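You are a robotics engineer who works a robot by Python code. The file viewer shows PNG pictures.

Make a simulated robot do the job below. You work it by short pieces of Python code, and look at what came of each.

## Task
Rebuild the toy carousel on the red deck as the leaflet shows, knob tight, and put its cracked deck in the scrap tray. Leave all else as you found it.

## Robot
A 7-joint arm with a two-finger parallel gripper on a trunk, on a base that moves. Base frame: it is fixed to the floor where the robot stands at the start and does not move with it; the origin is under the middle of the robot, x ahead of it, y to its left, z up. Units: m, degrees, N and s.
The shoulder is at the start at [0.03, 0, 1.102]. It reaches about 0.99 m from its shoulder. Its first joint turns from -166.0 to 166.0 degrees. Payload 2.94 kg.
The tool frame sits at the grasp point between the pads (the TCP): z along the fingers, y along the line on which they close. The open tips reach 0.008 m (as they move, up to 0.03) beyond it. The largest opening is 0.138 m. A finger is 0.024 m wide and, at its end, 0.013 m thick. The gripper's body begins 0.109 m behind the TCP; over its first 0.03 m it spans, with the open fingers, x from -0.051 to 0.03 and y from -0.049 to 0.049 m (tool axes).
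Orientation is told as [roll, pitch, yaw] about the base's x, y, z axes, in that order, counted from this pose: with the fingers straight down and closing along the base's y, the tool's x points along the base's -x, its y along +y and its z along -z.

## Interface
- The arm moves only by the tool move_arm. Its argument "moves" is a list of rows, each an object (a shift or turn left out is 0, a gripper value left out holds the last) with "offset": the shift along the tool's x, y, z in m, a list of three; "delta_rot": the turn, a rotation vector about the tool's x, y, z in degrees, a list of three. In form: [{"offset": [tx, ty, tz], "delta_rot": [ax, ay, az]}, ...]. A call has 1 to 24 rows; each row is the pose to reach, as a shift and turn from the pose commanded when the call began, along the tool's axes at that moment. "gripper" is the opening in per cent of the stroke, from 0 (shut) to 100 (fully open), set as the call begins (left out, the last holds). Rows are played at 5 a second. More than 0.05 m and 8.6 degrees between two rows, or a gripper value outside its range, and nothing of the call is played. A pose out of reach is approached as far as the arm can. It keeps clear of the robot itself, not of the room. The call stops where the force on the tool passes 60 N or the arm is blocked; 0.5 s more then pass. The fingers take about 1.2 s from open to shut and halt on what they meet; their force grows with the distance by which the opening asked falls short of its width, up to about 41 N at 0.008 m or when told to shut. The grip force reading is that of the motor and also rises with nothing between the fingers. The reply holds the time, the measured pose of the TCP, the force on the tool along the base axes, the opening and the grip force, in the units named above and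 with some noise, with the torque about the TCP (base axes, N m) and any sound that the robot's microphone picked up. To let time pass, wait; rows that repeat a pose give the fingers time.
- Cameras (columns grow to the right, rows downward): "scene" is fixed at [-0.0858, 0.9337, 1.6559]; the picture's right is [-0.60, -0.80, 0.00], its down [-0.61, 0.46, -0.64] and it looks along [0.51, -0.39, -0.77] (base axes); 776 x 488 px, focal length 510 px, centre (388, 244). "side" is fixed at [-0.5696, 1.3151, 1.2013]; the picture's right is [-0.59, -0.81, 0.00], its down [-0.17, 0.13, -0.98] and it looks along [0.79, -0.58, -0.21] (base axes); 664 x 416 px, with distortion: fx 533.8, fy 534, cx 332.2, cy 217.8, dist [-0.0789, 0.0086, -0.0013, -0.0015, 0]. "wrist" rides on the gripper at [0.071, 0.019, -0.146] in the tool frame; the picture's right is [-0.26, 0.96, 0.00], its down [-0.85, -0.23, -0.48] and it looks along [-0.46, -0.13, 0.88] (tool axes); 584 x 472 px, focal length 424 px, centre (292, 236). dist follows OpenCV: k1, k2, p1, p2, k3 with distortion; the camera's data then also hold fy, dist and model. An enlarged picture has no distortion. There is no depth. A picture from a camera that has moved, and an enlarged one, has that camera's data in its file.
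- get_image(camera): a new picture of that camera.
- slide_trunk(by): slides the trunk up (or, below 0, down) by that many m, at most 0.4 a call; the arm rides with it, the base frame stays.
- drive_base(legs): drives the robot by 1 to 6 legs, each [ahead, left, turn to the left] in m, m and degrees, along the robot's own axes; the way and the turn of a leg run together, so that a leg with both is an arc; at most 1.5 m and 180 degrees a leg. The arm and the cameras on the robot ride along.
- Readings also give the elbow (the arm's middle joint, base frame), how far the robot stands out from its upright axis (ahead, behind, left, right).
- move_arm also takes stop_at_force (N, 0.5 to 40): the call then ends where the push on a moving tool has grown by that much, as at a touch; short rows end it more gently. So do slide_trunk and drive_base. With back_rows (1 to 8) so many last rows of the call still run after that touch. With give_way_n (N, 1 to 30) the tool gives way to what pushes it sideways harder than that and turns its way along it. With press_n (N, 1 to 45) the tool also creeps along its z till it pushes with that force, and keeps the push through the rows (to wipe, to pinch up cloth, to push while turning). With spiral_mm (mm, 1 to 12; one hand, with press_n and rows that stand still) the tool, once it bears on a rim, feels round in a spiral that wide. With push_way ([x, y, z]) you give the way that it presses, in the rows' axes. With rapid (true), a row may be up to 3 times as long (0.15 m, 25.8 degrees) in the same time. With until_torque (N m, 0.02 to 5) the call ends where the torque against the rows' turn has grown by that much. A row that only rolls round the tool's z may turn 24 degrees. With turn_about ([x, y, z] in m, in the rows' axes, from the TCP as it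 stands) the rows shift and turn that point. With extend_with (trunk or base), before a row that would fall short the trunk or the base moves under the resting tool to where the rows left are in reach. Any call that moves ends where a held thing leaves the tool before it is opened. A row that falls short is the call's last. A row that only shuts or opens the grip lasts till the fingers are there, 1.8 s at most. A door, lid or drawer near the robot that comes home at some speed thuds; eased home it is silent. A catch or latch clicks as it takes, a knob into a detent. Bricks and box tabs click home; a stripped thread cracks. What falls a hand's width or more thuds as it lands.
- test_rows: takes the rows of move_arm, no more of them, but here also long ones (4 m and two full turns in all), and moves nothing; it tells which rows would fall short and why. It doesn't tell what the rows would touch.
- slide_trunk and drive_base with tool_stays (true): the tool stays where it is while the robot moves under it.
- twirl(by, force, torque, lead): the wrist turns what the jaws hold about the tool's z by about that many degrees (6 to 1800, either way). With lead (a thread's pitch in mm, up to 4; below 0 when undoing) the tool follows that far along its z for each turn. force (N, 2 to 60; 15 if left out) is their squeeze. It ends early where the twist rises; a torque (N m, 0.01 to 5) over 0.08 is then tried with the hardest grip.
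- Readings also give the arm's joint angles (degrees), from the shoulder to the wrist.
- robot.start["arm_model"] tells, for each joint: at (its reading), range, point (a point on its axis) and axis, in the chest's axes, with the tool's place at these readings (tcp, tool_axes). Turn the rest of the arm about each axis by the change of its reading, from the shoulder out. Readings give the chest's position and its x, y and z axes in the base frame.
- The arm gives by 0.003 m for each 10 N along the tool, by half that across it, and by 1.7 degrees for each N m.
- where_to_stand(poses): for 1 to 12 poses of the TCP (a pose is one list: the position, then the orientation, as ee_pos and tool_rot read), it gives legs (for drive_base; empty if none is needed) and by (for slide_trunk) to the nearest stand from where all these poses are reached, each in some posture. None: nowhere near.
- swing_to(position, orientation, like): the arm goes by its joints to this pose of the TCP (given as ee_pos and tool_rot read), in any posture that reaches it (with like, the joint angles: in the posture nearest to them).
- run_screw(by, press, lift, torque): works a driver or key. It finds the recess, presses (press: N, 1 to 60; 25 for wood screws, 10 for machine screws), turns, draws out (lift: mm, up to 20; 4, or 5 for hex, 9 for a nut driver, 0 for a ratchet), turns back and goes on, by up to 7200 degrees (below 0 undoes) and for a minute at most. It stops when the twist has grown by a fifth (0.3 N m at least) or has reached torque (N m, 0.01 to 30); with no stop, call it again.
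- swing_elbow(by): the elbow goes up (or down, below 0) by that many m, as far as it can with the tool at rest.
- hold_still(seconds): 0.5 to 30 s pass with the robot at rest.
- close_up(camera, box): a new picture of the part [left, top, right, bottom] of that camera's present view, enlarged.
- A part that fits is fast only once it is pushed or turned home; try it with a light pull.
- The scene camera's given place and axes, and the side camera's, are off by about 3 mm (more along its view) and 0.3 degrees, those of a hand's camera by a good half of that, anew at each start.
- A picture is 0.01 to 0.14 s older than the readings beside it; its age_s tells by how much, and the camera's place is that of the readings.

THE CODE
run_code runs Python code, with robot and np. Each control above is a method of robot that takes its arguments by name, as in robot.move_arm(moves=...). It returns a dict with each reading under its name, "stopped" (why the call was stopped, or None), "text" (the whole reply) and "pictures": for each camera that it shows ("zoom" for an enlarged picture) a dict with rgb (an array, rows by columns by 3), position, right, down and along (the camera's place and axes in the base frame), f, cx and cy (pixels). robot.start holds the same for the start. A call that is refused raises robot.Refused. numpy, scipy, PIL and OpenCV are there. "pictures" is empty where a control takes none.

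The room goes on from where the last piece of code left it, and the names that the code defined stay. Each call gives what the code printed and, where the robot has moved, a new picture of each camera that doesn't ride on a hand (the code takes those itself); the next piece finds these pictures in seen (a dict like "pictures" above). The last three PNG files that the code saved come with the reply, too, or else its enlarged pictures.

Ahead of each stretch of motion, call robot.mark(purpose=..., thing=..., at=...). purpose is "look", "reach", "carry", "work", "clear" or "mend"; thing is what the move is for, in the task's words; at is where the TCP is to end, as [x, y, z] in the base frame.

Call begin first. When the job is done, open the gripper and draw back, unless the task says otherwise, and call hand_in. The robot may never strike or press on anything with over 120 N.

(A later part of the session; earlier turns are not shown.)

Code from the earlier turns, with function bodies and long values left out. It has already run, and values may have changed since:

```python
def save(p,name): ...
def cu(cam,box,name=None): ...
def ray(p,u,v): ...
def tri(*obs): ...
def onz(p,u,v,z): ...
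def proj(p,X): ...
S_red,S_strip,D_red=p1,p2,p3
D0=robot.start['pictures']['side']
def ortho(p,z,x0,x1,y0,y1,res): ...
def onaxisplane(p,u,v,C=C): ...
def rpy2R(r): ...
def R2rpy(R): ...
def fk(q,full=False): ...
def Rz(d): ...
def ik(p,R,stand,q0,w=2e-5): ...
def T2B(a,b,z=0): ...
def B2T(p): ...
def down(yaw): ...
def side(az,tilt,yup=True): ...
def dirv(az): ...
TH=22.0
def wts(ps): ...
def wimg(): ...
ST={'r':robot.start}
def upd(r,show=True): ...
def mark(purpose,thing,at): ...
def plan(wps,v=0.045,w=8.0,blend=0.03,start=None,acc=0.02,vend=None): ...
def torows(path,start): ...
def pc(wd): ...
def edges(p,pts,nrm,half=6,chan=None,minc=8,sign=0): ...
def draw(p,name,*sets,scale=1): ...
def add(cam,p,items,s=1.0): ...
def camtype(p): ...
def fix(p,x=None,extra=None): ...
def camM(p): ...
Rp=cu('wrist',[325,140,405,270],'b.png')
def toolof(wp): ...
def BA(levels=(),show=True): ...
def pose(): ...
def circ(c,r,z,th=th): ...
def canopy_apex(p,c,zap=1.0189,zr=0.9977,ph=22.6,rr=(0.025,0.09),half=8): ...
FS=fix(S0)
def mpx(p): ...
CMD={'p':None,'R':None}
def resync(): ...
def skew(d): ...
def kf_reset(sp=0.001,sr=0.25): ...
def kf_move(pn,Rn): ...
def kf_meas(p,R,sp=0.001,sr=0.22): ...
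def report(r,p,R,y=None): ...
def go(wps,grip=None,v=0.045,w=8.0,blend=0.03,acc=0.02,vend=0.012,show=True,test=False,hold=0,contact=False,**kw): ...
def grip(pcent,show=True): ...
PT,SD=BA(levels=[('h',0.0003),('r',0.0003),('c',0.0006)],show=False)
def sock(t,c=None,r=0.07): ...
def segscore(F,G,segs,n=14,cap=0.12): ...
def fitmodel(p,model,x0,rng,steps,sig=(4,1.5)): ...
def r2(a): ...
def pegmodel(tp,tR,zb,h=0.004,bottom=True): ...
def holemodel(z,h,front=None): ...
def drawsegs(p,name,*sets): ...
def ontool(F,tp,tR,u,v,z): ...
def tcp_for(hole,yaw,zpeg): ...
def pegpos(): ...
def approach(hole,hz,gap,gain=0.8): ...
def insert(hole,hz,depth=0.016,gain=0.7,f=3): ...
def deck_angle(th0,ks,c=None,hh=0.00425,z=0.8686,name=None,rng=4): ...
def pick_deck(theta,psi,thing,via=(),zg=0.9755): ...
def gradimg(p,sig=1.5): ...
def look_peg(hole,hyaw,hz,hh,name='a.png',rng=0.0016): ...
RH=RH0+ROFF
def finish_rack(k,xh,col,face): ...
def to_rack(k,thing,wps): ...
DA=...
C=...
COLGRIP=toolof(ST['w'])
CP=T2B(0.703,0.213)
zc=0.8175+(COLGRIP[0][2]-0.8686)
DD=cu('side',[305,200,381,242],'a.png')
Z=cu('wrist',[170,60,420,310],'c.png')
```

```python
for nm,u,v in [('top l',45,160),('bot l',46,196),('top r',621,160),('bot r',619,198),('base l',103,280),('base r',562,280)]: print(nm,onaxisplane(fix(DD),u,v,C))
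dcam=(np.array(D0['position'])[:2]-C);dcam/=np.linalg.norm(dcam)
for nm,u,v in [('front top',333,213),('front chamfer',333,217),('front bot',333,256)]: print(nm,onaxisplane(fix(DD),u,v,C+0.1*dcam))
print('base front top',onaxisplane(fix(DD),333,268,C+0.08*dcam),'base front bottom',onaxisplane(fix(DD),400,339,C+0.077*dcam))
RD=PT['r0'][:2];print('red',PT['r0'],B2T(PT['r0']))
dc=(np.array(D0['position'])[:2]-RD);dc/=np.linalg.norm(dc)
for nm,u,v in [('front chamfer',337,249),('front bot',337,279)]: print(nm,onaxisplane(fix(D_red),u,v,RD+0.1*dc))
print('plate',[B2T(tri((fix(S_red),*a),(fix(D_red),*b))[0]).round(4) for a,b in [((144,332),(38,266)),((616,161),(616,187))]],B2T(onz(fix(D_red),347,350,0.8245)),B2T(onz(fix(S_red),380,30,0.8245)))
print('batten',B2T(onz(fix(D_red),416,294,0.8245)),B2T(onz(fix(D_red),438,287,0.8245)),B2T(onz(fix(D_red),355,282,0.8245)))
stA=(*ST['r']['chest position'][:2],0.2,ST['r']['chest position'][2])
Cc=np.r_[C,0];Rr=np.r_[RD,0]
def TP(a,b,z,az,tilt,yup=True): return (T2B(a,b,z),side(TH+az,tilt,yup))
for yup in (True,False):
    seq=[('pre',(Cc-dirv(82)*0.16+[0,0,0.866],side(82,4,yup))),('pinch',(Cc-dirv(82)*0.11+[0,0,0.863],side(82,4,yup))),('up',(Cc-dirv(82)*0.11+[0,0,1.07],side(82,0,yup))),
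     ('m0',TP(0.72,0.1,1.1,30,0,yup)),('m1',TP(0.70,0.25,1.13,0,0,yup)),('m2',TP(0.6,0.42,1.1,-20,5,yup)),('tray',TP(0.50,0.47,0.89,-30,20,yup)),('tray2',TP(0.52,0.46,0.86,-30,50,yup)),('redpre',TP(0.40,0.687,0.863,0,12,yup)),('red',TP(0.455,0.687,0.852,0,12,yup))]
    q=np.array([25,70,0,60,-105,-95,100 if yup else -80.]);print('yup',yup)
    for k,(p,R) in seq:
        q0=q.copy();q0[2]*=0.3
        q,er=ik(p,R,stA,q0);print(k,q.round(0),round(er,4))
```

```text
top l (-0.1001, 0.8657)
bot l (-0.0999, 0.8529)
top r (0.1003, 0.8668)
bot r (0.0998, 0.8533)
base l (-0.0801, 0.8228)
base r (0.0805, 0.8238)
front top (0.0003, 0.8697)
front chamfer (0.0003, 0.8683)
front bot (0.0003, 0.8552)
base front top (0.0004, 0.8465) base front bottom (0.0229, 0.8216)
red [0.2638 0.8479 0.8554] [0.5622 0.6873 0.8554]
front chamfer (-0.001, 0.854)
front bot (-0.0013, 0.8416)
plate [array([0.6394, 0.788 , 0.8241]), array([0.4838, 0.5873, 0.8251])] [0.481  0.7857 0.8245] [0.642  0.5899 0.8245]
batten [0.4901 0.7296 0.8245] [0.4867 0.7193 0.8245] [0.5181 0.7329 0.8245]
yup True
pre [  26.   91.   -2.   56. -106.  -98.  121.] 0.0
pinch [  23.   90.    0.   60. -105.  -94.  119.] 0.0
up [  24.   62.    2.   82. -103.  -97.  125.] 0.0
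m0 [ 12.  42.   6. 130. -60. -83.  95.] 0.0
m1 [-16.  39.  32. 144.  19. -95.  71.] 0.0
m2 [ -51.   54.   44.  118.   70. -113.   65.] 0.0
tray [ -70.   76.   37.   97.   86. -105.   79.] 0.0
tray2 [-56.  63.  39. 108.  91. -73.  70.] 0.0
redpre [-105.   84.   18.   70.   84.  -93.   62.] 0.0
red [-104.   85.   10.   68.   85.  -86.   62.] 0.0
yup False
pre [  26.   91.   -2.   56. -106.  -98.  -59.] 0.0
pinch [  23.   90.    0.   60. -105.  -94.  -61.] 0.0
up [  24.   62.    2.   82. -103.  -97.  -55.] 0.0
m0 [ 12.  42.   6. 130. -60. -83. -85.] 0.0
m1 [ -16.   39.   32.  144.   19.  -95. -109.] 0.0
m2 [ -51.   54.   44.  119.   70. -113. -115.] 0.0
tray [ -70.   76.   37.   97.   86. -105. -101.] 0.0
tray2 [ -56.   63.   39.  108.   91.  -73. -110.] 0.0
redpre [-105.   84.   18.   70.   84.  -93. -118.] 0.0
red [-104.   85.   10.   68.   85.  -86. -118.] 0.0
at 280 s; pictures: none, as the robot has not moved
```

```python
def fkw(q,st=None):
    x,y,h,z=st or stA;p,R,P=fk(q,True);f=lambda v:Rz(h)@v+[x,y,z]
    return f(p),Rz(h)@R,[f(v) for v in P]
print('leaflet top',[B2T(tri((FS,*a),(fix(cu('side',[145,140,315,290])),*b))[0]).round(3) for a,b in [((106,230),(108,54)),((277,90),(441,18))]])
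qn=np.array(ST['r']['joint angles'])
for z0,p1 in [(1.08,Cc-dirv(82)*0.17+[0,0,1.10]),(1.10,Cc-dirv(82)*0.17+[0,0,1.13])]:
    qa,_=ik([CP[0],CP[1],z0],down(-67),stA,qn);qb,e=ik(p1,side(82,4),stA,[25,62,0,82,-103,-97,125]);print(qa.round(0),qb.round(0),e)
    for u in np.linspace(0,1,9):
        p,R,P=fkw(qa+(qb-qa)*u);print(round(u,2),B2T(p).round(3),B2T(P[5]).round(3),R[:,2].round(2))
```

```text
leaflet top [array([0.888, 0.682, 1.085]), array([0.901, 0.26 , 1.084])]
[-39.  30. -12.  89.   7.  61.  93.] [  27.   59.   -2.   80. -107. -101.  129.] 8.761988968716554e-07
0.0 [0.703 0.213 1.08 ] [0.703 0.213 1.352] [ 0.  0. -1.]
0.12 [0.804 0.098 1.071] [0.721 0.147 1.325] [ 0.35 -0.05 -0.93]
0.25 [0.883 0.002 1.086] [0.729 0.077 1.297] [ 0.63 -0.04 -0.78]
0.38 [ 0.935 -0.062  1.108] [0.726 0.005 1.269] [ 0.8   0.06 -0.59]
0.5 [ 0.955 -0.093  1.121] [ 0.712 -0.066  1.24 ] [ 0.87  0.25 -0.44]
0.62 [ 0.941 -0.098  1.12 ] [ 0.687 -0.136  1.21 ] [ 0.81  0.48 -0.33]
0.75 [ 0.889 -0.09   1.109] [ 0.651 -0.202  1.18 ] [ 0.65  0.71 -0.26]
0.88 [ 0.802 -0.081  1.098] [ 0.606 -0.263  1.15 ] [ 0.42  0.89 -0.19]
1.0 [ 0.687 -0.081  1.1  ] [ 0.552 -0.316  1.119] [ 0.14  0.99 -0.07]
[-39.  29. -12.  88.   6.  64.  93.] [  27.   55.   -2.   81. -106. -102.  131.] 9.782743213136456e-07
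0.0 [0.703 0.213 1.1  ] [0.703 0.213 1.372] [ 0.  0. -1.]
0.12 [0.806 0.097 1.093] [0.72  0.147 1.346] [ 0.36 -0.05 -0.93]
0.25 [ 0.885 -0.001  1.111] [0.728 0.077 1.319] [ 0.64 -0.05 -0.77]
0.38 [ 0.936 -0.066  1.137] [0.725 0.006 1.292] [ 0.82  0.05 -0.57]
0.5 [ 0.957 -0.097  1.153] [ 0.711 -0.066  1.264] [ 0.88  0.23 -0.41]
0.62 [ 0.943 -0.102  1.154] [ 0.686 -0.136  1.236] [ 0.83  0.47 -0.3 ]
0.75 [ 0.891 -0.092  1.142] [ 0.651 -0.202  1.207] [ 0.67  0.7  -0.24]
0.88 [ 0.803 -0.081  1.13 ] [ 0.606 -0.262  1.178] [ 0.42  0.89 -0.18]
1.0 [ 0.687 -0.081  1.13 ] [ 0.552 -0.316  1.149] [ 0.14  0.99 -0.07]
at 280 s; pictures: 281_zoom.png, 282_zoom.png
```

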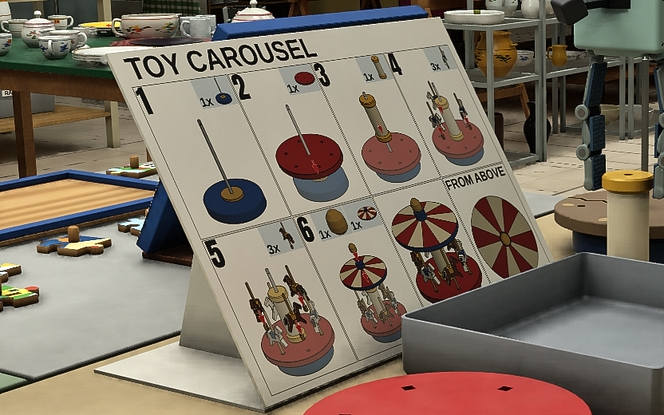

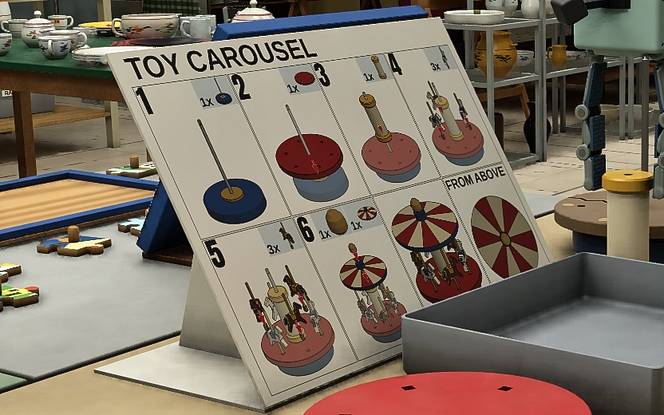

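```python
AZ=82.0
pin=Cc-dirv(AZ)*0.1105+[0,0,0.8631]
mark('reach','cracked deck',pin)
r=go([([CP[0],CP[1],1.0],None),([CP[0]+0.02,CP[1]-0.03,1.125],down(-60))],vend=0.02)
p1=Cc-dirv(AZ-12)*0.14+[0.03,0,1.125];R1=side(AZ-12,10)
qb,e=ik(p1,R1,stA,[25,62,0,82,-103,-97,125]);print(qb.round(0),e)
qa=np.array(r['joint angles']);pa=fkw(qa)[0];d=(p1-pa)/np.linalg.norm(p1-pa)
print('bulge',max(np.linalg.norm(np.cross(fkw(qa+(qb-qa)*u)[0]-pa,d)) for u in np.linspace(0,1,21)))
try:
    r=upd(robot.swing_to(position=[float(x) for x in p1],orientation=[float(x) for x in R2rpy(R1)],like=[float(x) for x in qb]))
    CMD.update(p=p1,R=R1,P=np.diag([0.001**2]*3+[np.radians(0.2)**2]*3));print(kf_meas(*pose()))
except robot.Refused as ex: print('refused',ex)
```

```text
t 281.6 p [0.5911 0.4296 1.126 ] rpy [  0.09  -0.22 -60.38] err [-0.9 -1.3  1. ] [-0.15 -0.18 -0.38] F [0.4, -0.8, -0.2] M [0.01, -0.01, 0.01] w 0.0658 0.0 q [-35  28 -12  85   6  67  83] 
[ 23.  45.  -3.  98. -99. -87. 127.] 3.891444796643851e-06
bulge 0.1984424543339772
t 286.0 pos [0.6726, 0.2195, 1.1254] rot [80.3, 0.2, -20.2] F [-0.7, 0.0, -0.6] M [0.02, 0.01, 0.02] w 0.0658 gf 0.1 q [23.4, 44.8, -3.0, 98.1, -98.8, -87.0, 127.1]  
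[-0.0011  0.0009  0.0008  0.005   0.0033 -0.0032]
at 286 s; pictures: scene, side
```

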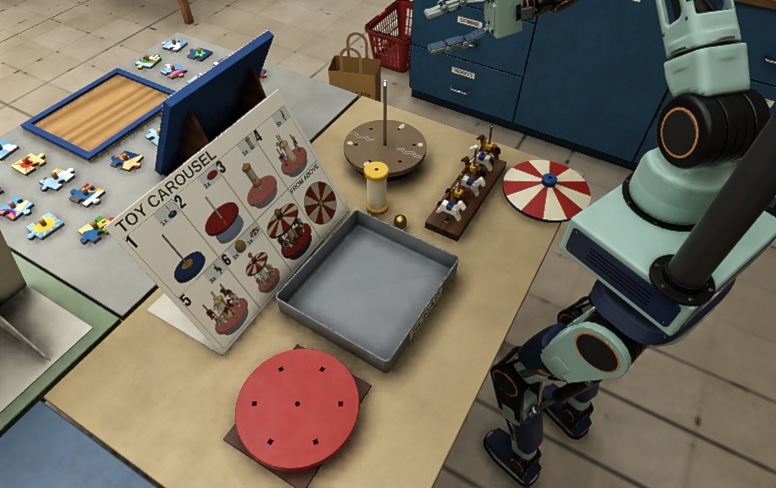

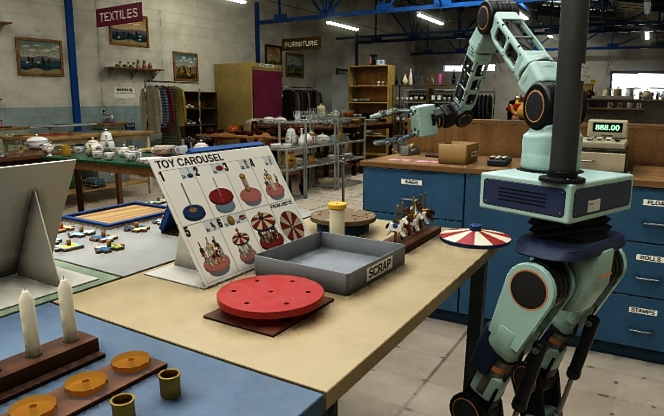

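```python
def testseq(ps):
    print(robot.test_rows(moves=torows(ps,(CMD['p'],CMD['R'])))['text'])
seq=[(Cc-dirv(82)*0.15+[0,0,0.866],side(82,4)),(pin,side(82,4)),(Cc-dirv(82)*0.11+[0,0,1.07],side(82,0)),
 TP(0.72,0.08,1.16,30,0),TP(0.74,0.25,1.2,0,0),TP(0.62,0.42,1.15,-20,5),TP(0.50,0.47,0.89,-30,20),TP(0.52,0.46,0.86,-30,50),TP(0.43,0.55,1.0,-15,25),TP(0.40,0.687,0.863,0,12),TP(0.455,0.687,0.852,0,12),TP(0.455,0.687,1.1,0,0),TP(0.74,0.25,1.2,0,0),(Cc-dirv(82)*0.11+[0,0,1.07],side(82,0))]
testseq(seq[:11])
pre=Cc-dirv(AZ)*0.145+[0,0,0.872]
r=go([(Cc-dirv(AZ)*0.15+[0,0,0.96],side(AZ,5)),(pre,side(AZ,5))],grip=pc(0.029),vend=0.007,hold=1)
Zs=cu('side',[345,185,445,245],'a.png');save(ST['w'],'b.png');Z=cu('scene',[390,90,520,190],'c.png')
```

```text
every row is in reach
t 288.4 p [0.672  0.2075 0.8692] rpy [84.8  -0.28 -7.88] err [ 1.1  0.  -2.8] [-0.23 -0.25  0.12] F [0.0, -0.9, 0.5] M [0.02, 0.01, 0.0] w 0.0285 0.0 q [  25   89   -2   58 -105  -96  120]
at 288 s; pictures: scene, side, a.png, b.png, c.png
```

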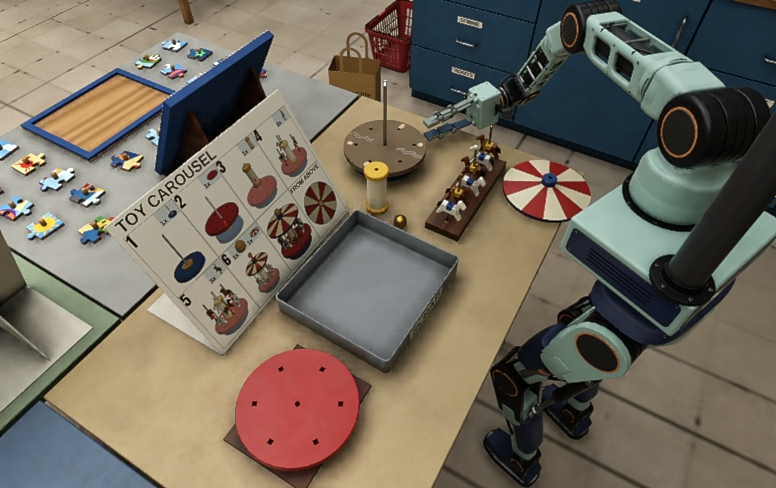

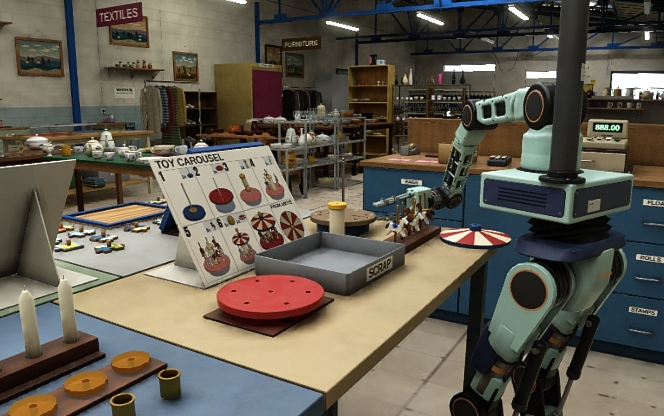

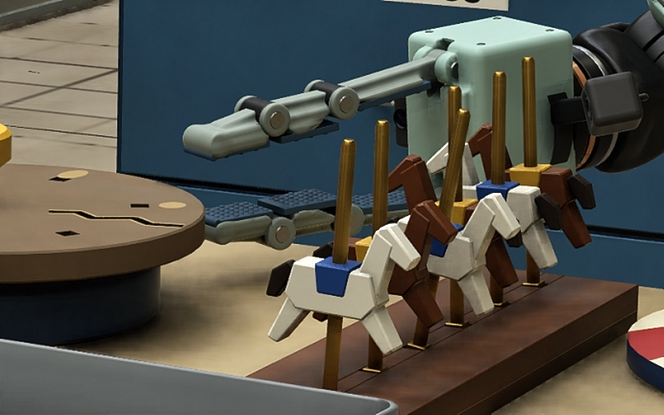

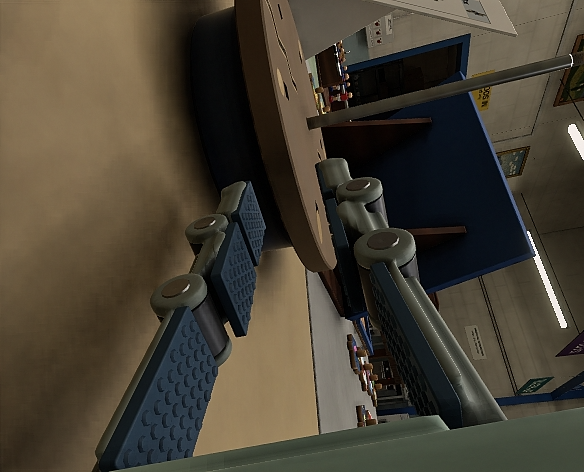

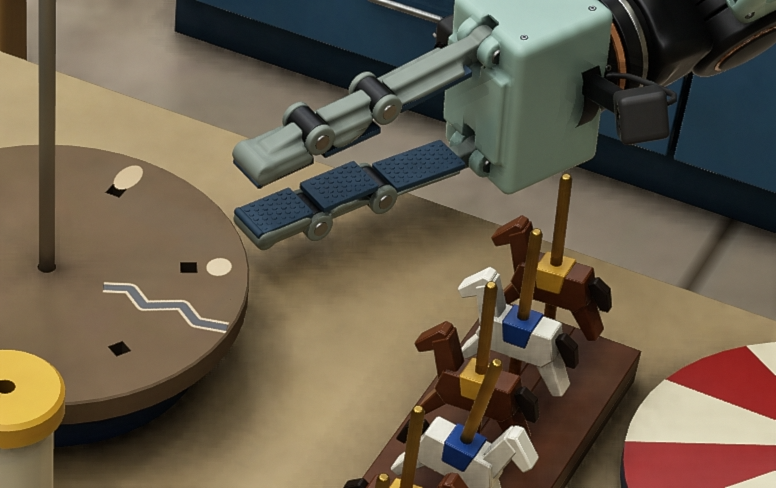

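```python
th=np.radians(np.arange(0,360,3));F=fix(ST['w'])
Zw=cu('wrist',[190,90,380,290]);draw(Zw,'c.png',proj(fix(Zw),circ(C,0.1,0.8545,th)),proj(fix(Zw),circ(C,0.1,0.868,th)),proj(fix(Zw),circ(C,0.08,0.8175,th)))
pin=Cc-dirv(AZ)*0.112+[0,0,0.8632]
r=go([(Cc-dirv(AZ)*0.135+[0,0,0.8645],side(AZ,4)),(pin,side(AZ,4))],v=0.005,acc=0.003,vend=0.003,hold=1,stop_at_force=4)
Zs=cu('side',[345,190,425,240],'a.png');Zw=cu('wrist',[190,90,380,290],'b.png')
```

```text
t 290.8 p [0.6753 0.2394 0.8638] rpy [85.51 -0.05 -7.96] err [-0.2 -0.8  0.6] [-0.49  0.02  0.04] F [-0.1, -0.5, 0.1] M [0.01, 0.01, -0.01] w 0.0285 0.1 q [  22   89   -1   60 -104  -94  119]
at 291 s; pictures: scene, side, c.png, a.png, b.png
```

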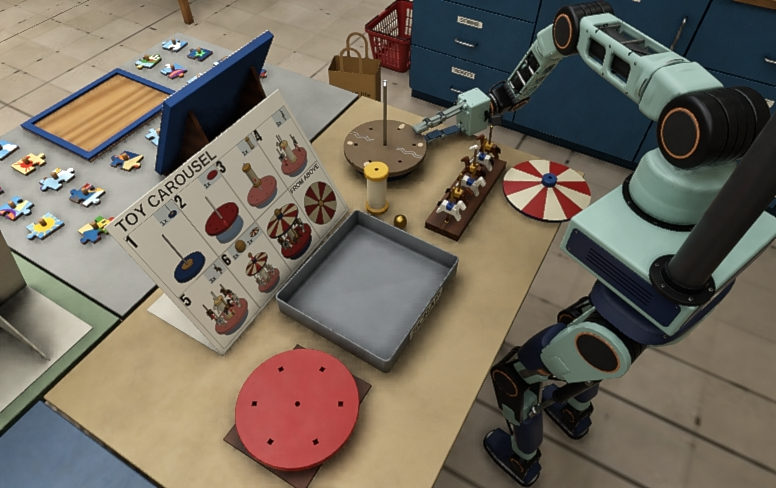

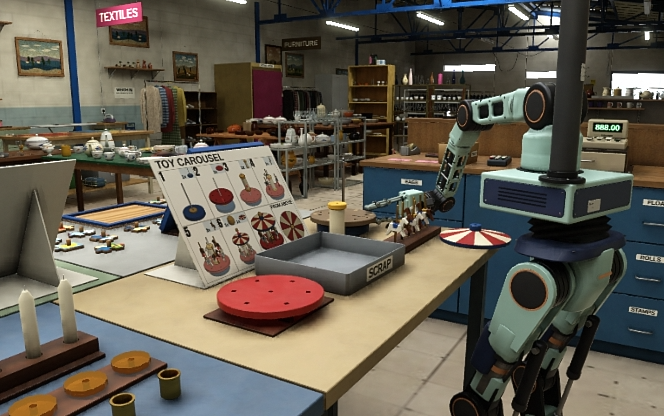

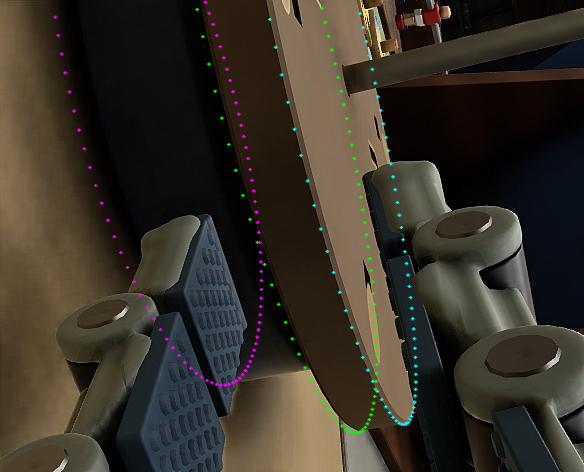

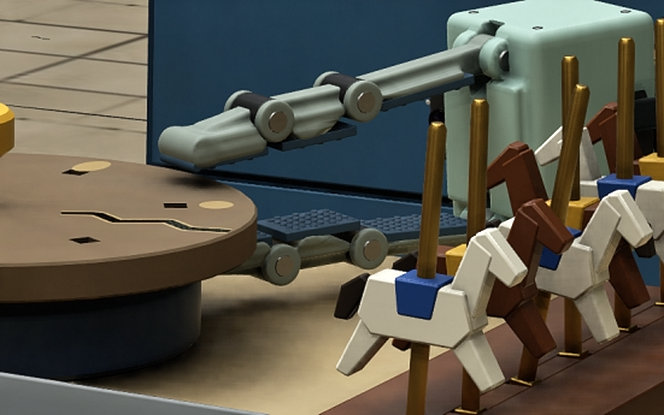

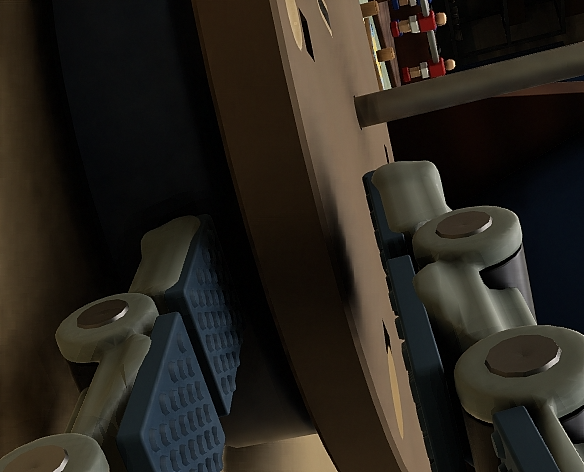

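```python
r=grip(pc(0.011))
G=CMD['p']+CMD['R']@[0,0,0.02]
def about(G,R,d=0.02): return (np.array(G)-R@[0,0,d],R)
mark('carry','cracked deck',T2B(0.5,0.47,0.89))
r=go([about(G+[0,0,0.013],side(AZ,0)),about(G+[0,0,0.025],side(AZ,-0.3))],grip=0,v=0.005,acc=0.003,vend=0.004,hold=1,contact=True)
Zs=cu('side',[305,190,400,245],'a.png');Zw=cu('wrist',[190,90,380,290],'b.png')
print(r['text'])
```

```text
t 291.9 p [0.6752 0.2398 0.8651] rpy [86.2  -0.13 -8.02] F [0.29, 0.22, 1.52] M [0.22, -0.08, -0.01] w 0.0147 16.1 q [  22   90   -1   60 -104  -95  119] 
t 293.7 p [0.6749 0.2388 0.8869] rpy [89.92 -0.08 -7.89] err [-0.5 -0.8  0.1] [-0.39 -0.02  0.11] F [-0.3, 1.8, -3.4] M [-0.33, 0.07, 0.02] w 0.014 41.2 q [  23   89    0   61 -103  -97  120] 
time: 293.7
ee_pos: [0.6753, 0.2394, 0.8868]
tool_rot: [89.8, 0.0, -7.9]
force: [-0.3, 1.8, -3.4]
moment: [-0.33, 0.07, 0.02]
grip_width: 0.014
grip_force: 41.2
joint angles: [23.1, 88.9, 0.2, 60.6, -103.1, -97.4, 119.7]
elbow: [0.4466, 0.0489, 1.1696]
joints allow a turn about the tool's z of: [50.0, -300.0]
trunk travel left (down, up): [-0.418, 0.036]
robot x, y, heading: [0.0827, 0.1918, 0.2]
stands out: [0.625, 0.283, 0.301, 0.283]
chest position: [0.085, 0.1894, 1.199]
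chest axes: [[1.0, 0.0032, -0.0003], [-0.0032, 1.0, -0.0003], [0.0003, 0.0003, 1.0]]
at 294 s; pictures: scene, side, a.png, b.png
```

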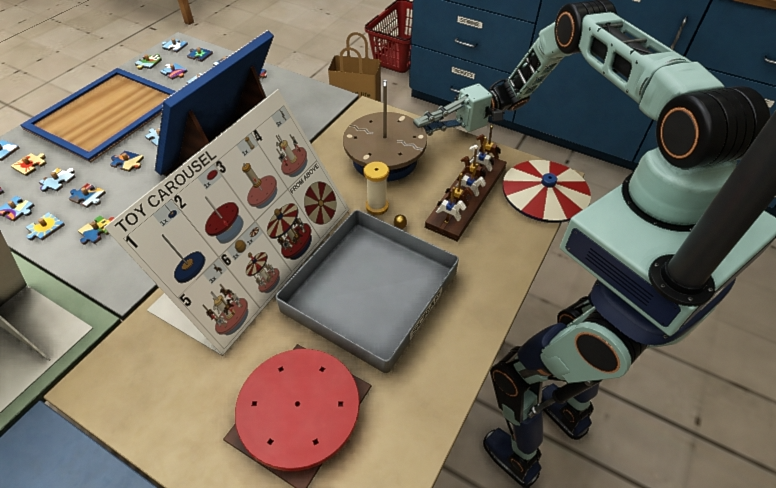

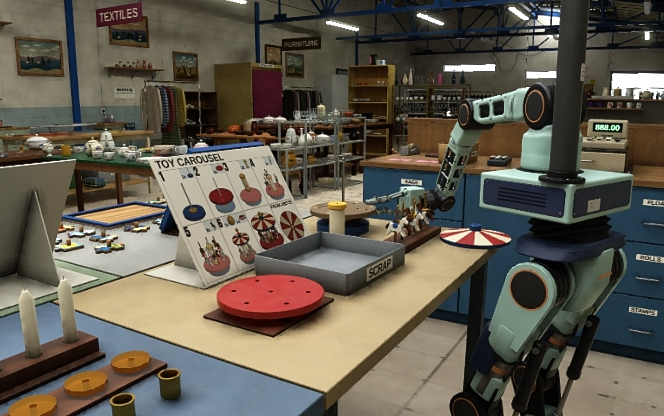

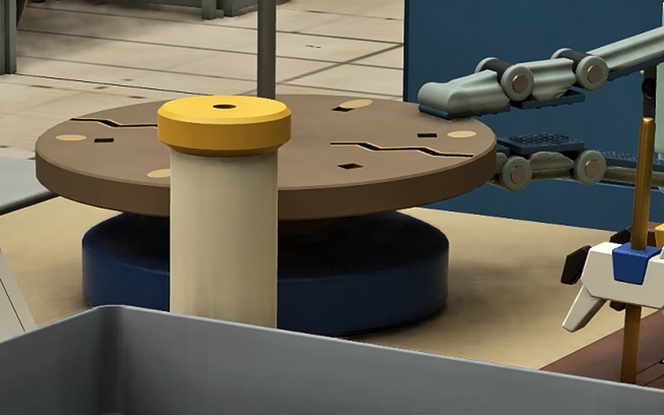

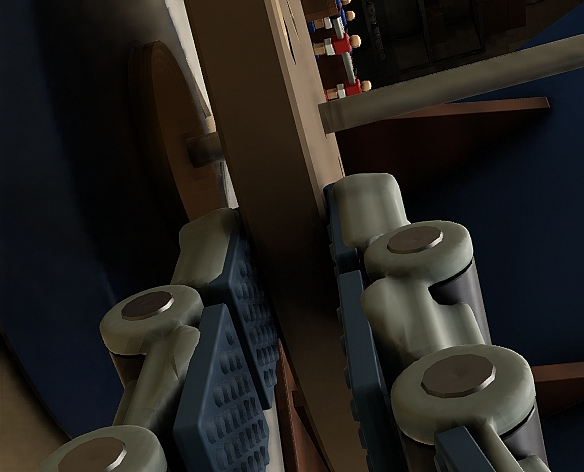

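```python
G=CMD['p']+CMD['R']@[0,0,0.02]+[0,0.0006,0]
r=go([about([G[0],G[1],0.92],side(AZ,-1.0)),about([G[0],G[1],1.075],side(AZ,-1.0))],v=0.016,acc=0.005,vend=0.012)
Zs=cu('side',[295,125,400,245],'a.png');Z=cu('scene',[320,20,470,190],'b.png')
```

```text
t 296.9 p [0.6756 0.2382 1.0759] rpy [91.07 -0.07 -8.09] err [ 0.1 -2.1  1.3] [ 0.06 -0.08 -0.09] F [-0.4, -0.5, -2.3] M [-0.28, 0.01, 0.04] w 0.014 40.6 q [  24   62    1   82 -102  -99  125]
at 297 s; pictures: scene, side, a.png, b.png
```

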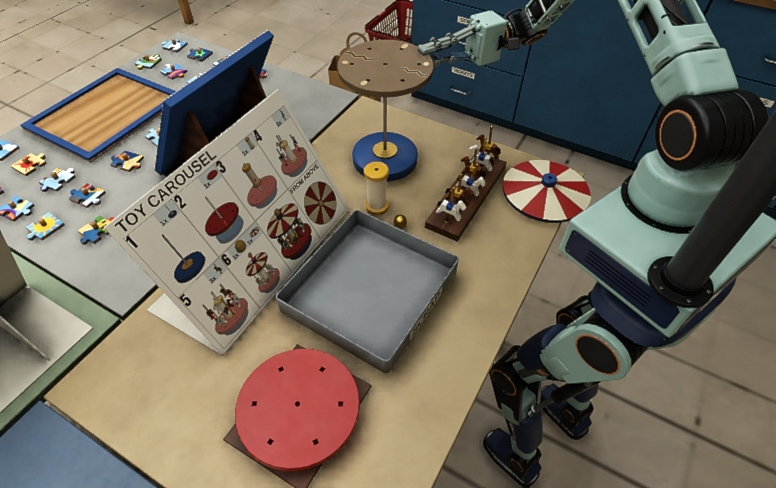

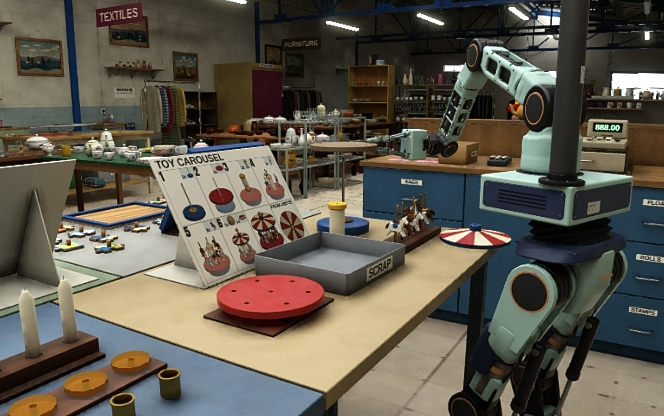

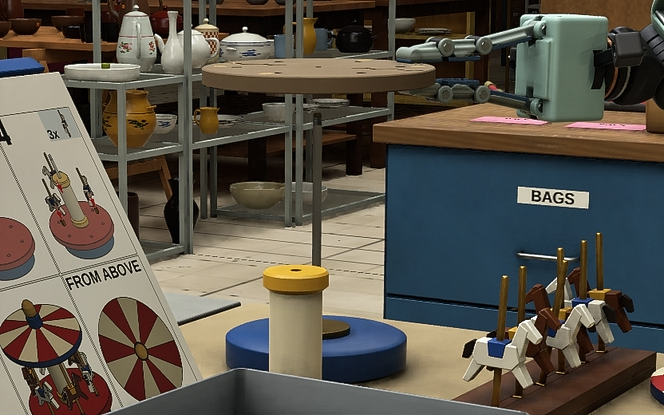

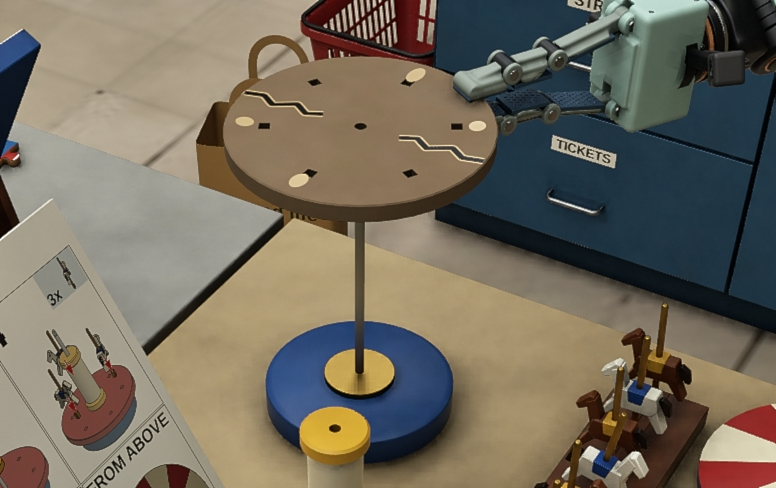

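```python
def DP(a,b,z,az,tilt,d=0.112):
    R=side(TH+az,tilt);return (T2B(a,b,z)-R@[0,0,d],R)
TAZ=-48.0;FLOOR=0.8205
tc=np.array([0.606,0.398]);u2=dirv(TAZ)[:2];far=tc+0.1*u2
def entry(t,h):
    R=side(TH+TAZ,t);return (T2B(*far,FLOOR+h)-R@[0,-0.0105,0.212],R)
def Qpose(al,t,w,back=0.0,dz=0.0):
    R=side(TH+TAZ,t);q=far-u2*(0.2*np.cos(np.radians(al))+back)
    return (T2B(*q,FLOOR+0.2*np.sin(np.radians(al))+dz)-R@[0,-w/2,0.0135],R)
def fingerpts(w):
    h=w/2;P=[]
    prof=[(0.03,h),(0.03,h+0.013),(0.01,h+0.014),(-0.005,h+0.022),(-0.025,h+0.017),(-0.045,h+0.022),(-0.06,h+0.02),(-0.105,0.048),(-0.109,0.049)]
    for (z0,y0),(z1,y1) in zip(prof[:-1],prof[1:]):
        for u in np.linspace(0,1,6):
            for x in (-.013,0,.013):P.append([x,-(y0+(y1-y0)*u),z0+(z1-z0)*u])
    for z in np.linspace(-0.109,-0.175,8):
        for x in np.linspace(-.03,.03,5):P.append([x,-0.049,z])
    return np.array(P)
def trayclear(p,R,w):
    X=np.array([B2T(p+R@v) for v in fingerpts(w)]);Y=(X[:,:2]-[0.5934,0.4181])@r2(-1.25)
    q=np.abs(Y)-[0.124-0.012,0.1335-0.012];sd=np.linalg.norm(np.maximum(q,0),axis=1)+np.minimum(q.max(1),0)-0.012
    dw=np.hypot(np.maximum(np.abs(sd)-0.0015,0),np.maximum(X[:,2]-0.8685,0))
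    return round(dw.min(),4),round(X[:,2].min()-FLOOR,4)
print('entry',trayclear(*entry(20,0.002),0.014),'opened',trayclear(*entry(20,0.002),0.042),B2T(entry(20,0.002)[0]))
rel=[Qpose(14.5,25,0.042),Qpose(10,35,0.042),Qpose(7.3,43,0.042),Qpose(7.3,48,0.042,0.016),Qpose(7.3,50,0.042,0.026,0.006),Qpose(7.3,46,0.042,0.035,0.08)]
for p,R in rel: print(B2T(p),trayclear(p,R,0.042))
carry=[DP(0.80,0.06,1.115,45,0),DP(0.88,0.08,1.13,8,0),DP(0.81,0.16,1.13,-28,3),DP(0.66,0.34,1.07,TAZ,14),entry(20,0.11),entry(20,0.02)]
q=np.array(ST['r']['joint angles'])
for p,R in carry+rel:
    q0=q.copy();q0[2]*=.5;q,e=ik(p,R,stA,q0);print(B2T(p),q.round(0),round(e,4))
testseq(carry+[entry(20,0.002)]+rel)
```

```text
entry (np.float64(0.0281), np.float64(0.0553)) opened (np.float64(0.0211), np.float64(0.0422)) [0.542  0.4691 0.9049]
[0.5411 0.4701 0.8953] (np.float64(0.0181), np.float64(0.0313))
[0.5418 0.4693 0.8802] (np.float64(0.0159), np.float64(0.0146))
[0.5431 0.4678 0.8705] (np.float64(0.0172), np.float64(0.0047))
[0.5339 0.4781 0.87  ] (np.float64(0.0115), np.float64(0.0045))
[0.5277 0.4849 0.8758] (np.float64(0.0123), np.float64(0.0104))
[0.5206 0.4929 0.9502] (np.float64(0.0514), np.float64(0.0845))
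[ 0.7208 -0.0192  1.115 ] [ 24.  49.   1. 102. -90. -89. 118.] 0.0
[0.7691 0.0644 1.13  ] [  5.  37.   9. 133. -28. -78.  90.] 0.0
[0.7112 0.2125 1.1359] [-24.  41.  37. 130.  56. -99.  65.] 0.0
[0.5873 0.4208 1.0971] [ -59.   56.   40.   93.   96. -115.   61.] 0.0
[0.542  0.4691 1.0129] [ -70.   63.   33.   85.  103. -108.   66.] 0.0
[0.542  0.4691 0.9229] [ -76.   72.   24.   80.  106. -101.   69.] 0.0
[0.5411 0.4701 0.8953] [-77.  72.  20.  80. 109. -93.  69.] 0.0
[0.5418 0.4693 0.8802] [-75.  67.  20.  85. 113. -82.  68.] 0.0
[0.5431 0.4678 0.8705] [-73.  63.  18.  89. 116. -73.  66.] 0.0
[0.5339 0.4781 0.87  ] [-74.  60.  17.  90. 120. -68.  64.] 0.0
[0.5277 0.4849 0.8758] [-76.  59.  15.  91. 124. -65.  62.] 0.0
[0.5206 0.4929 0.9502] [-80.  52.  12.  91. 128. -73.  57.] 0.0
every row is in reach
at 297 s; pictures: scene, side
```

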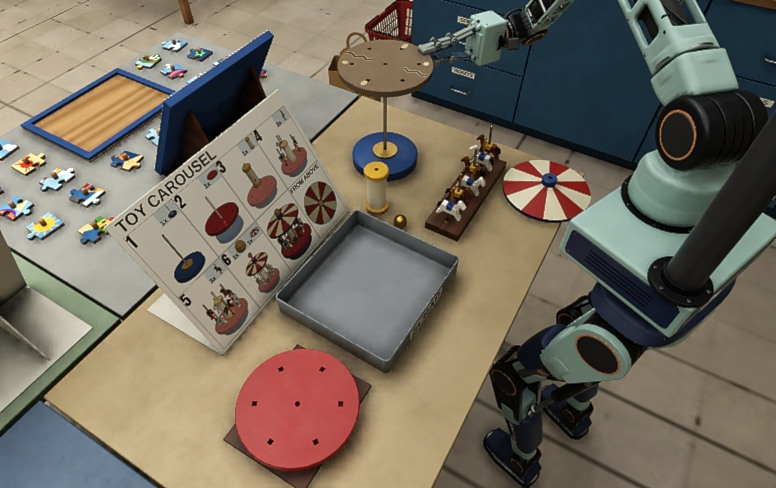

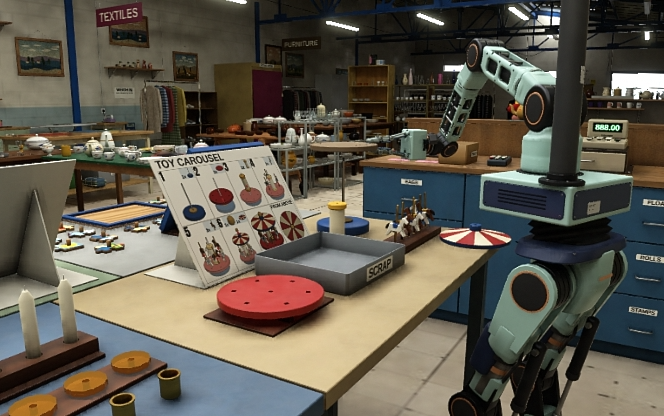

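```python
carry[3]=DP(0.66,0.33,1.075,-42,16)
mark('carry','cracked deck',entry(20,0.002)[0])
r=go(carry,v=0.04,w=6.5,blend=0.05,acc=0.01,vend=0.007)
Z=cu('scene',[265,170,470,380],'a.png');Zs=cu('side',[245,170,415,305],'b.png')
```

```text
t 304.0 p [0.326  0.6383 0.923 ] rpy [  69.87    0.17 -116.21] err [-0.8  0.4  0.1] [ 0.21  0.04 -0.21] F [-0.1, -0.2, -2.1] M [0.07, 0.21, -0.07] w 0.014 41.0 q [-77  72  22  79 107 -99  68]
at 304 s; pictures: scene, side, a.png, b.png
```

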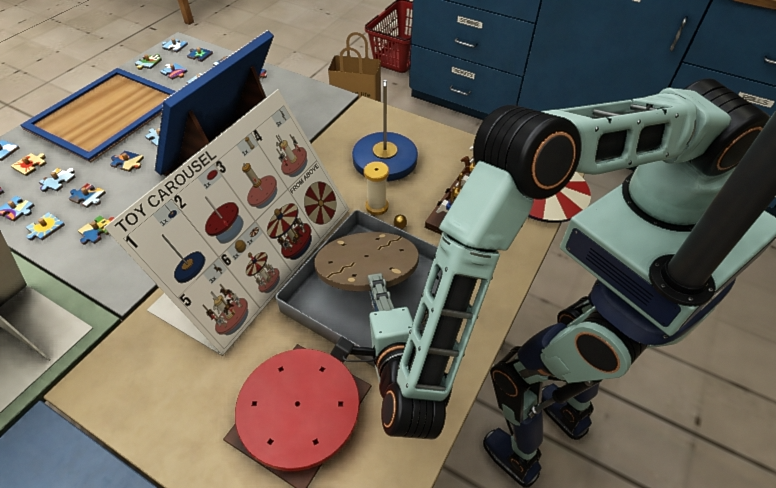

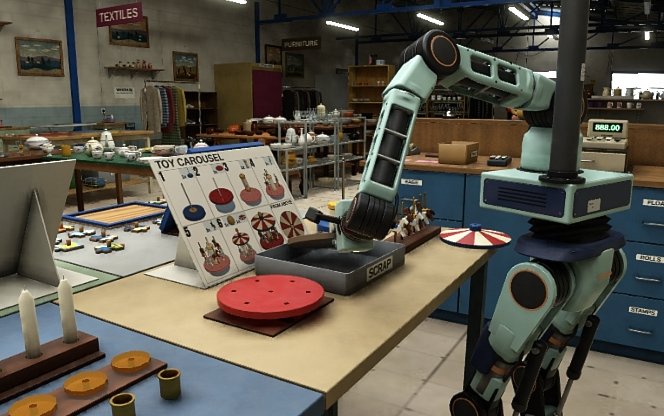

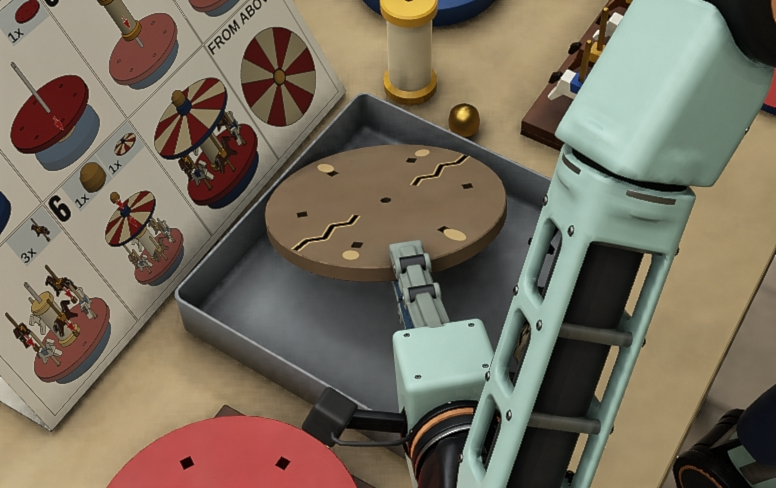

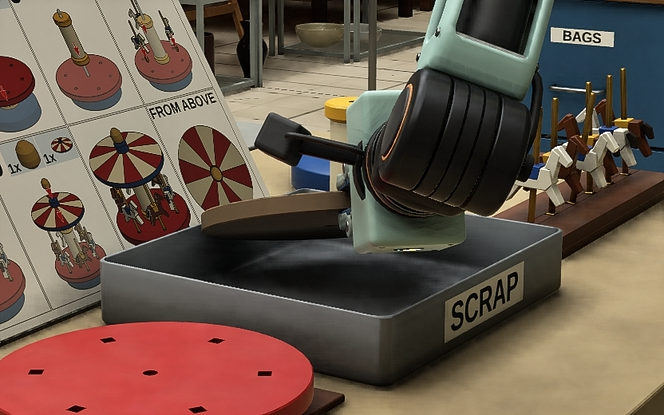

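```python
p,R=toolof(ST['w']);print(proj(fix(Z),p+R@[0,0.0055,0.112]))
r=go([entry(20,-0.001)],v=0.003,acc=0.003,vend=0.002,stop_at_force=1.5,contact=True)
print(B2T(toolof(ST['w'])[0]),B2T(entry(20,0)[0]))
r=go(rel[:3],grip=pc(0.042),v=0.012,w=3.5,acc=0.003,vend=0.005,contact=True)
Z=cu('scene',[265,170,470,380],'a.png');save(ST['w'],'b.png')
```

```text
[390.9654 199.089 ]
t 306.1 p [0.3261 0.6377 0.9058] rpy [  70.12    0.21 -116.12] err [-0.7 -0.3 -0. ] [ 0.13 -0.2  -0.11] F [0.4, -0.1, -1.8] M [0.07, 0.11, 0.0] w 0.014 41.3 q [-78  74  22  78 107 -99  69] STOP stopped in row 8: the force on the tool changed by as much as was asked; the commanded pose now lies on the row's line, as far along as the tool got
[0.5412 0.4691 0.9058] [0.542  0.4691 0.9029]
t 308.5 p [0.328  0.6373 0.8715] rpy [  47.24    0.1  -115.72] err [-0.4  0.1  1. ] [-0.02 -0.26  0.28] F [-1.4, 0.0, -2.0] M [0.01, 0.03, 0.01] w 0.0419 0.6 q [-66  66  29  89 108 -80  69]
at 309 s; pictures: scene, side, a.png, b.png
```

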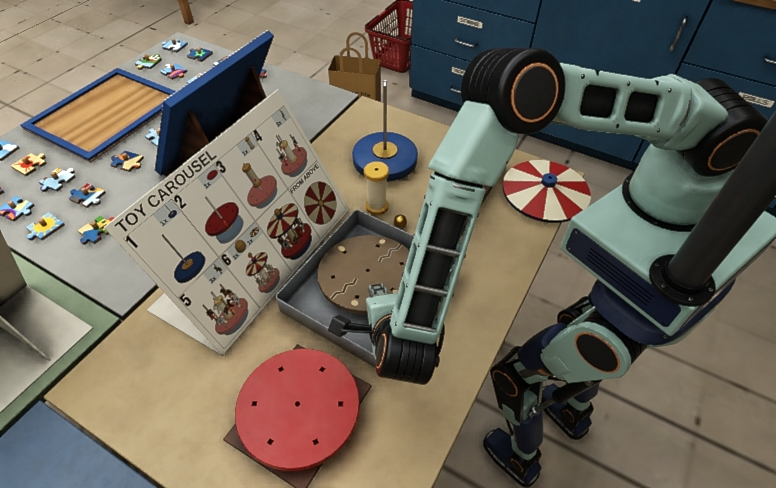

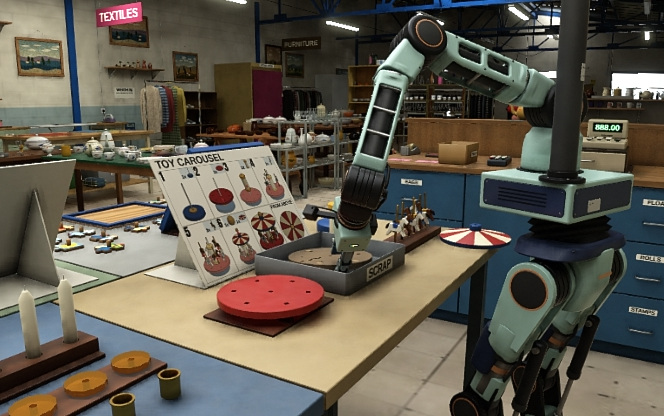

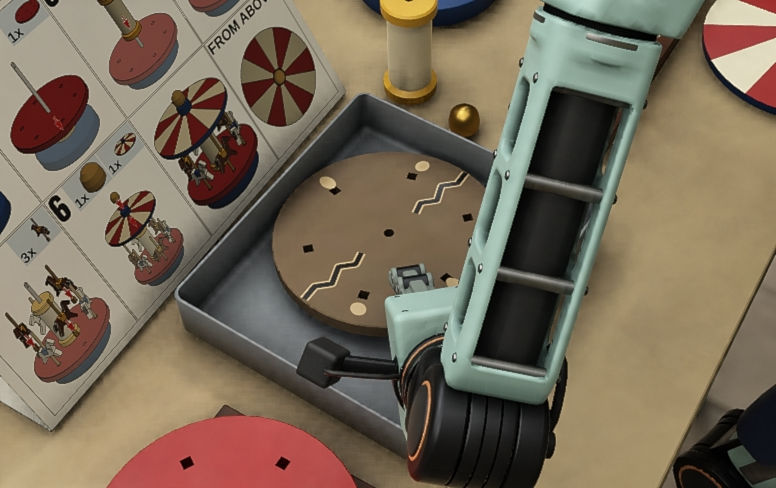

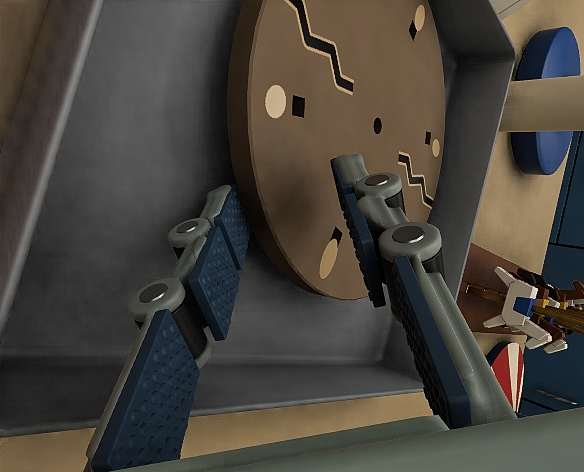

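```python
F=fix(Rp);tp,tR=toolof(Rp)
def ontoolx(F,tp,tR,u,v,x):
    o,d=ray(F,u,v);o=tR.T@(o-tp);d=tR.T@d;return o+d*(x-o[0])/d[0]
print('knuckle',[(ontoolx(F,tp,tR,*uv,0.0135)-[0,0.0252,0]).round(4) for uv in [(381,137),(468,140),(522,335)]])
RAZ=22.0;Rr=np.r_[RD,0]
def rimpose(c,az,t,rr,z0):
    R=side(az,t);return (np.r_[c[:2],z0]-dirv(az)*rr-R@[0,0,0.0125],R)
mark('clear','cracked deck',rel[-1][0])
r=go(rel[3:5],v=0.008,w=3,acc=0.004,vend=0.008,contact=True)
rp=rimpose(RD,RAZ,11,0.1,0.85)
mark('reach','red deck',rp[0])
wp=[rel[5],TP(0.44,0.60,0.965,-22,28),rimpose(RD,RAZ,13,0.135,0.91),rimpose(RD,RAZ,11,0.13,0.858)]
go(wp,test=True)
r=go(wp,vend=0.006,hold=1,blend=0.035)
Z=cu('scene',[215,200,470,488],'a.png');Zs=cu('side',[215,240,385,345],'b.png');save(ST['w'],'c.png')
```

```text
knuckle [array([ 0.0135,  0.0137, -0.0082]), array([ 0.0135,  0.0205, -0.0136]), array([ 0.0135,  0.0154, -0.0485])]
t 309.8 p [0.3075 0.6469 0.8772] rpy [  39.91   -0.08 -115.75] err [-0.2 -0.4  1.5] [-0.03  0.11  0.25] F [-0.7, 0.1, 0.7] M [-0.03, -0.01, -0.01] w 0.0416 0.1 q [-63  63  33  91 110 -76  67] 
13 rows every row is in reach
t 313.3 p [0.1323 0.7939 0.8618] rpy [ 78.83  -0.12 -68.09] err [ 0.4 -0.7  1.4] [-0.17  0.11 -0.09] F [-0.2, 0.4, 0.2] M [-0.01, 0.02, -0.01] w 0.0416 0.0 q [-102   85   19   69   80  -94   62]
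at 313 s; pictures: scene, side, a.png, b.png, c.png
```

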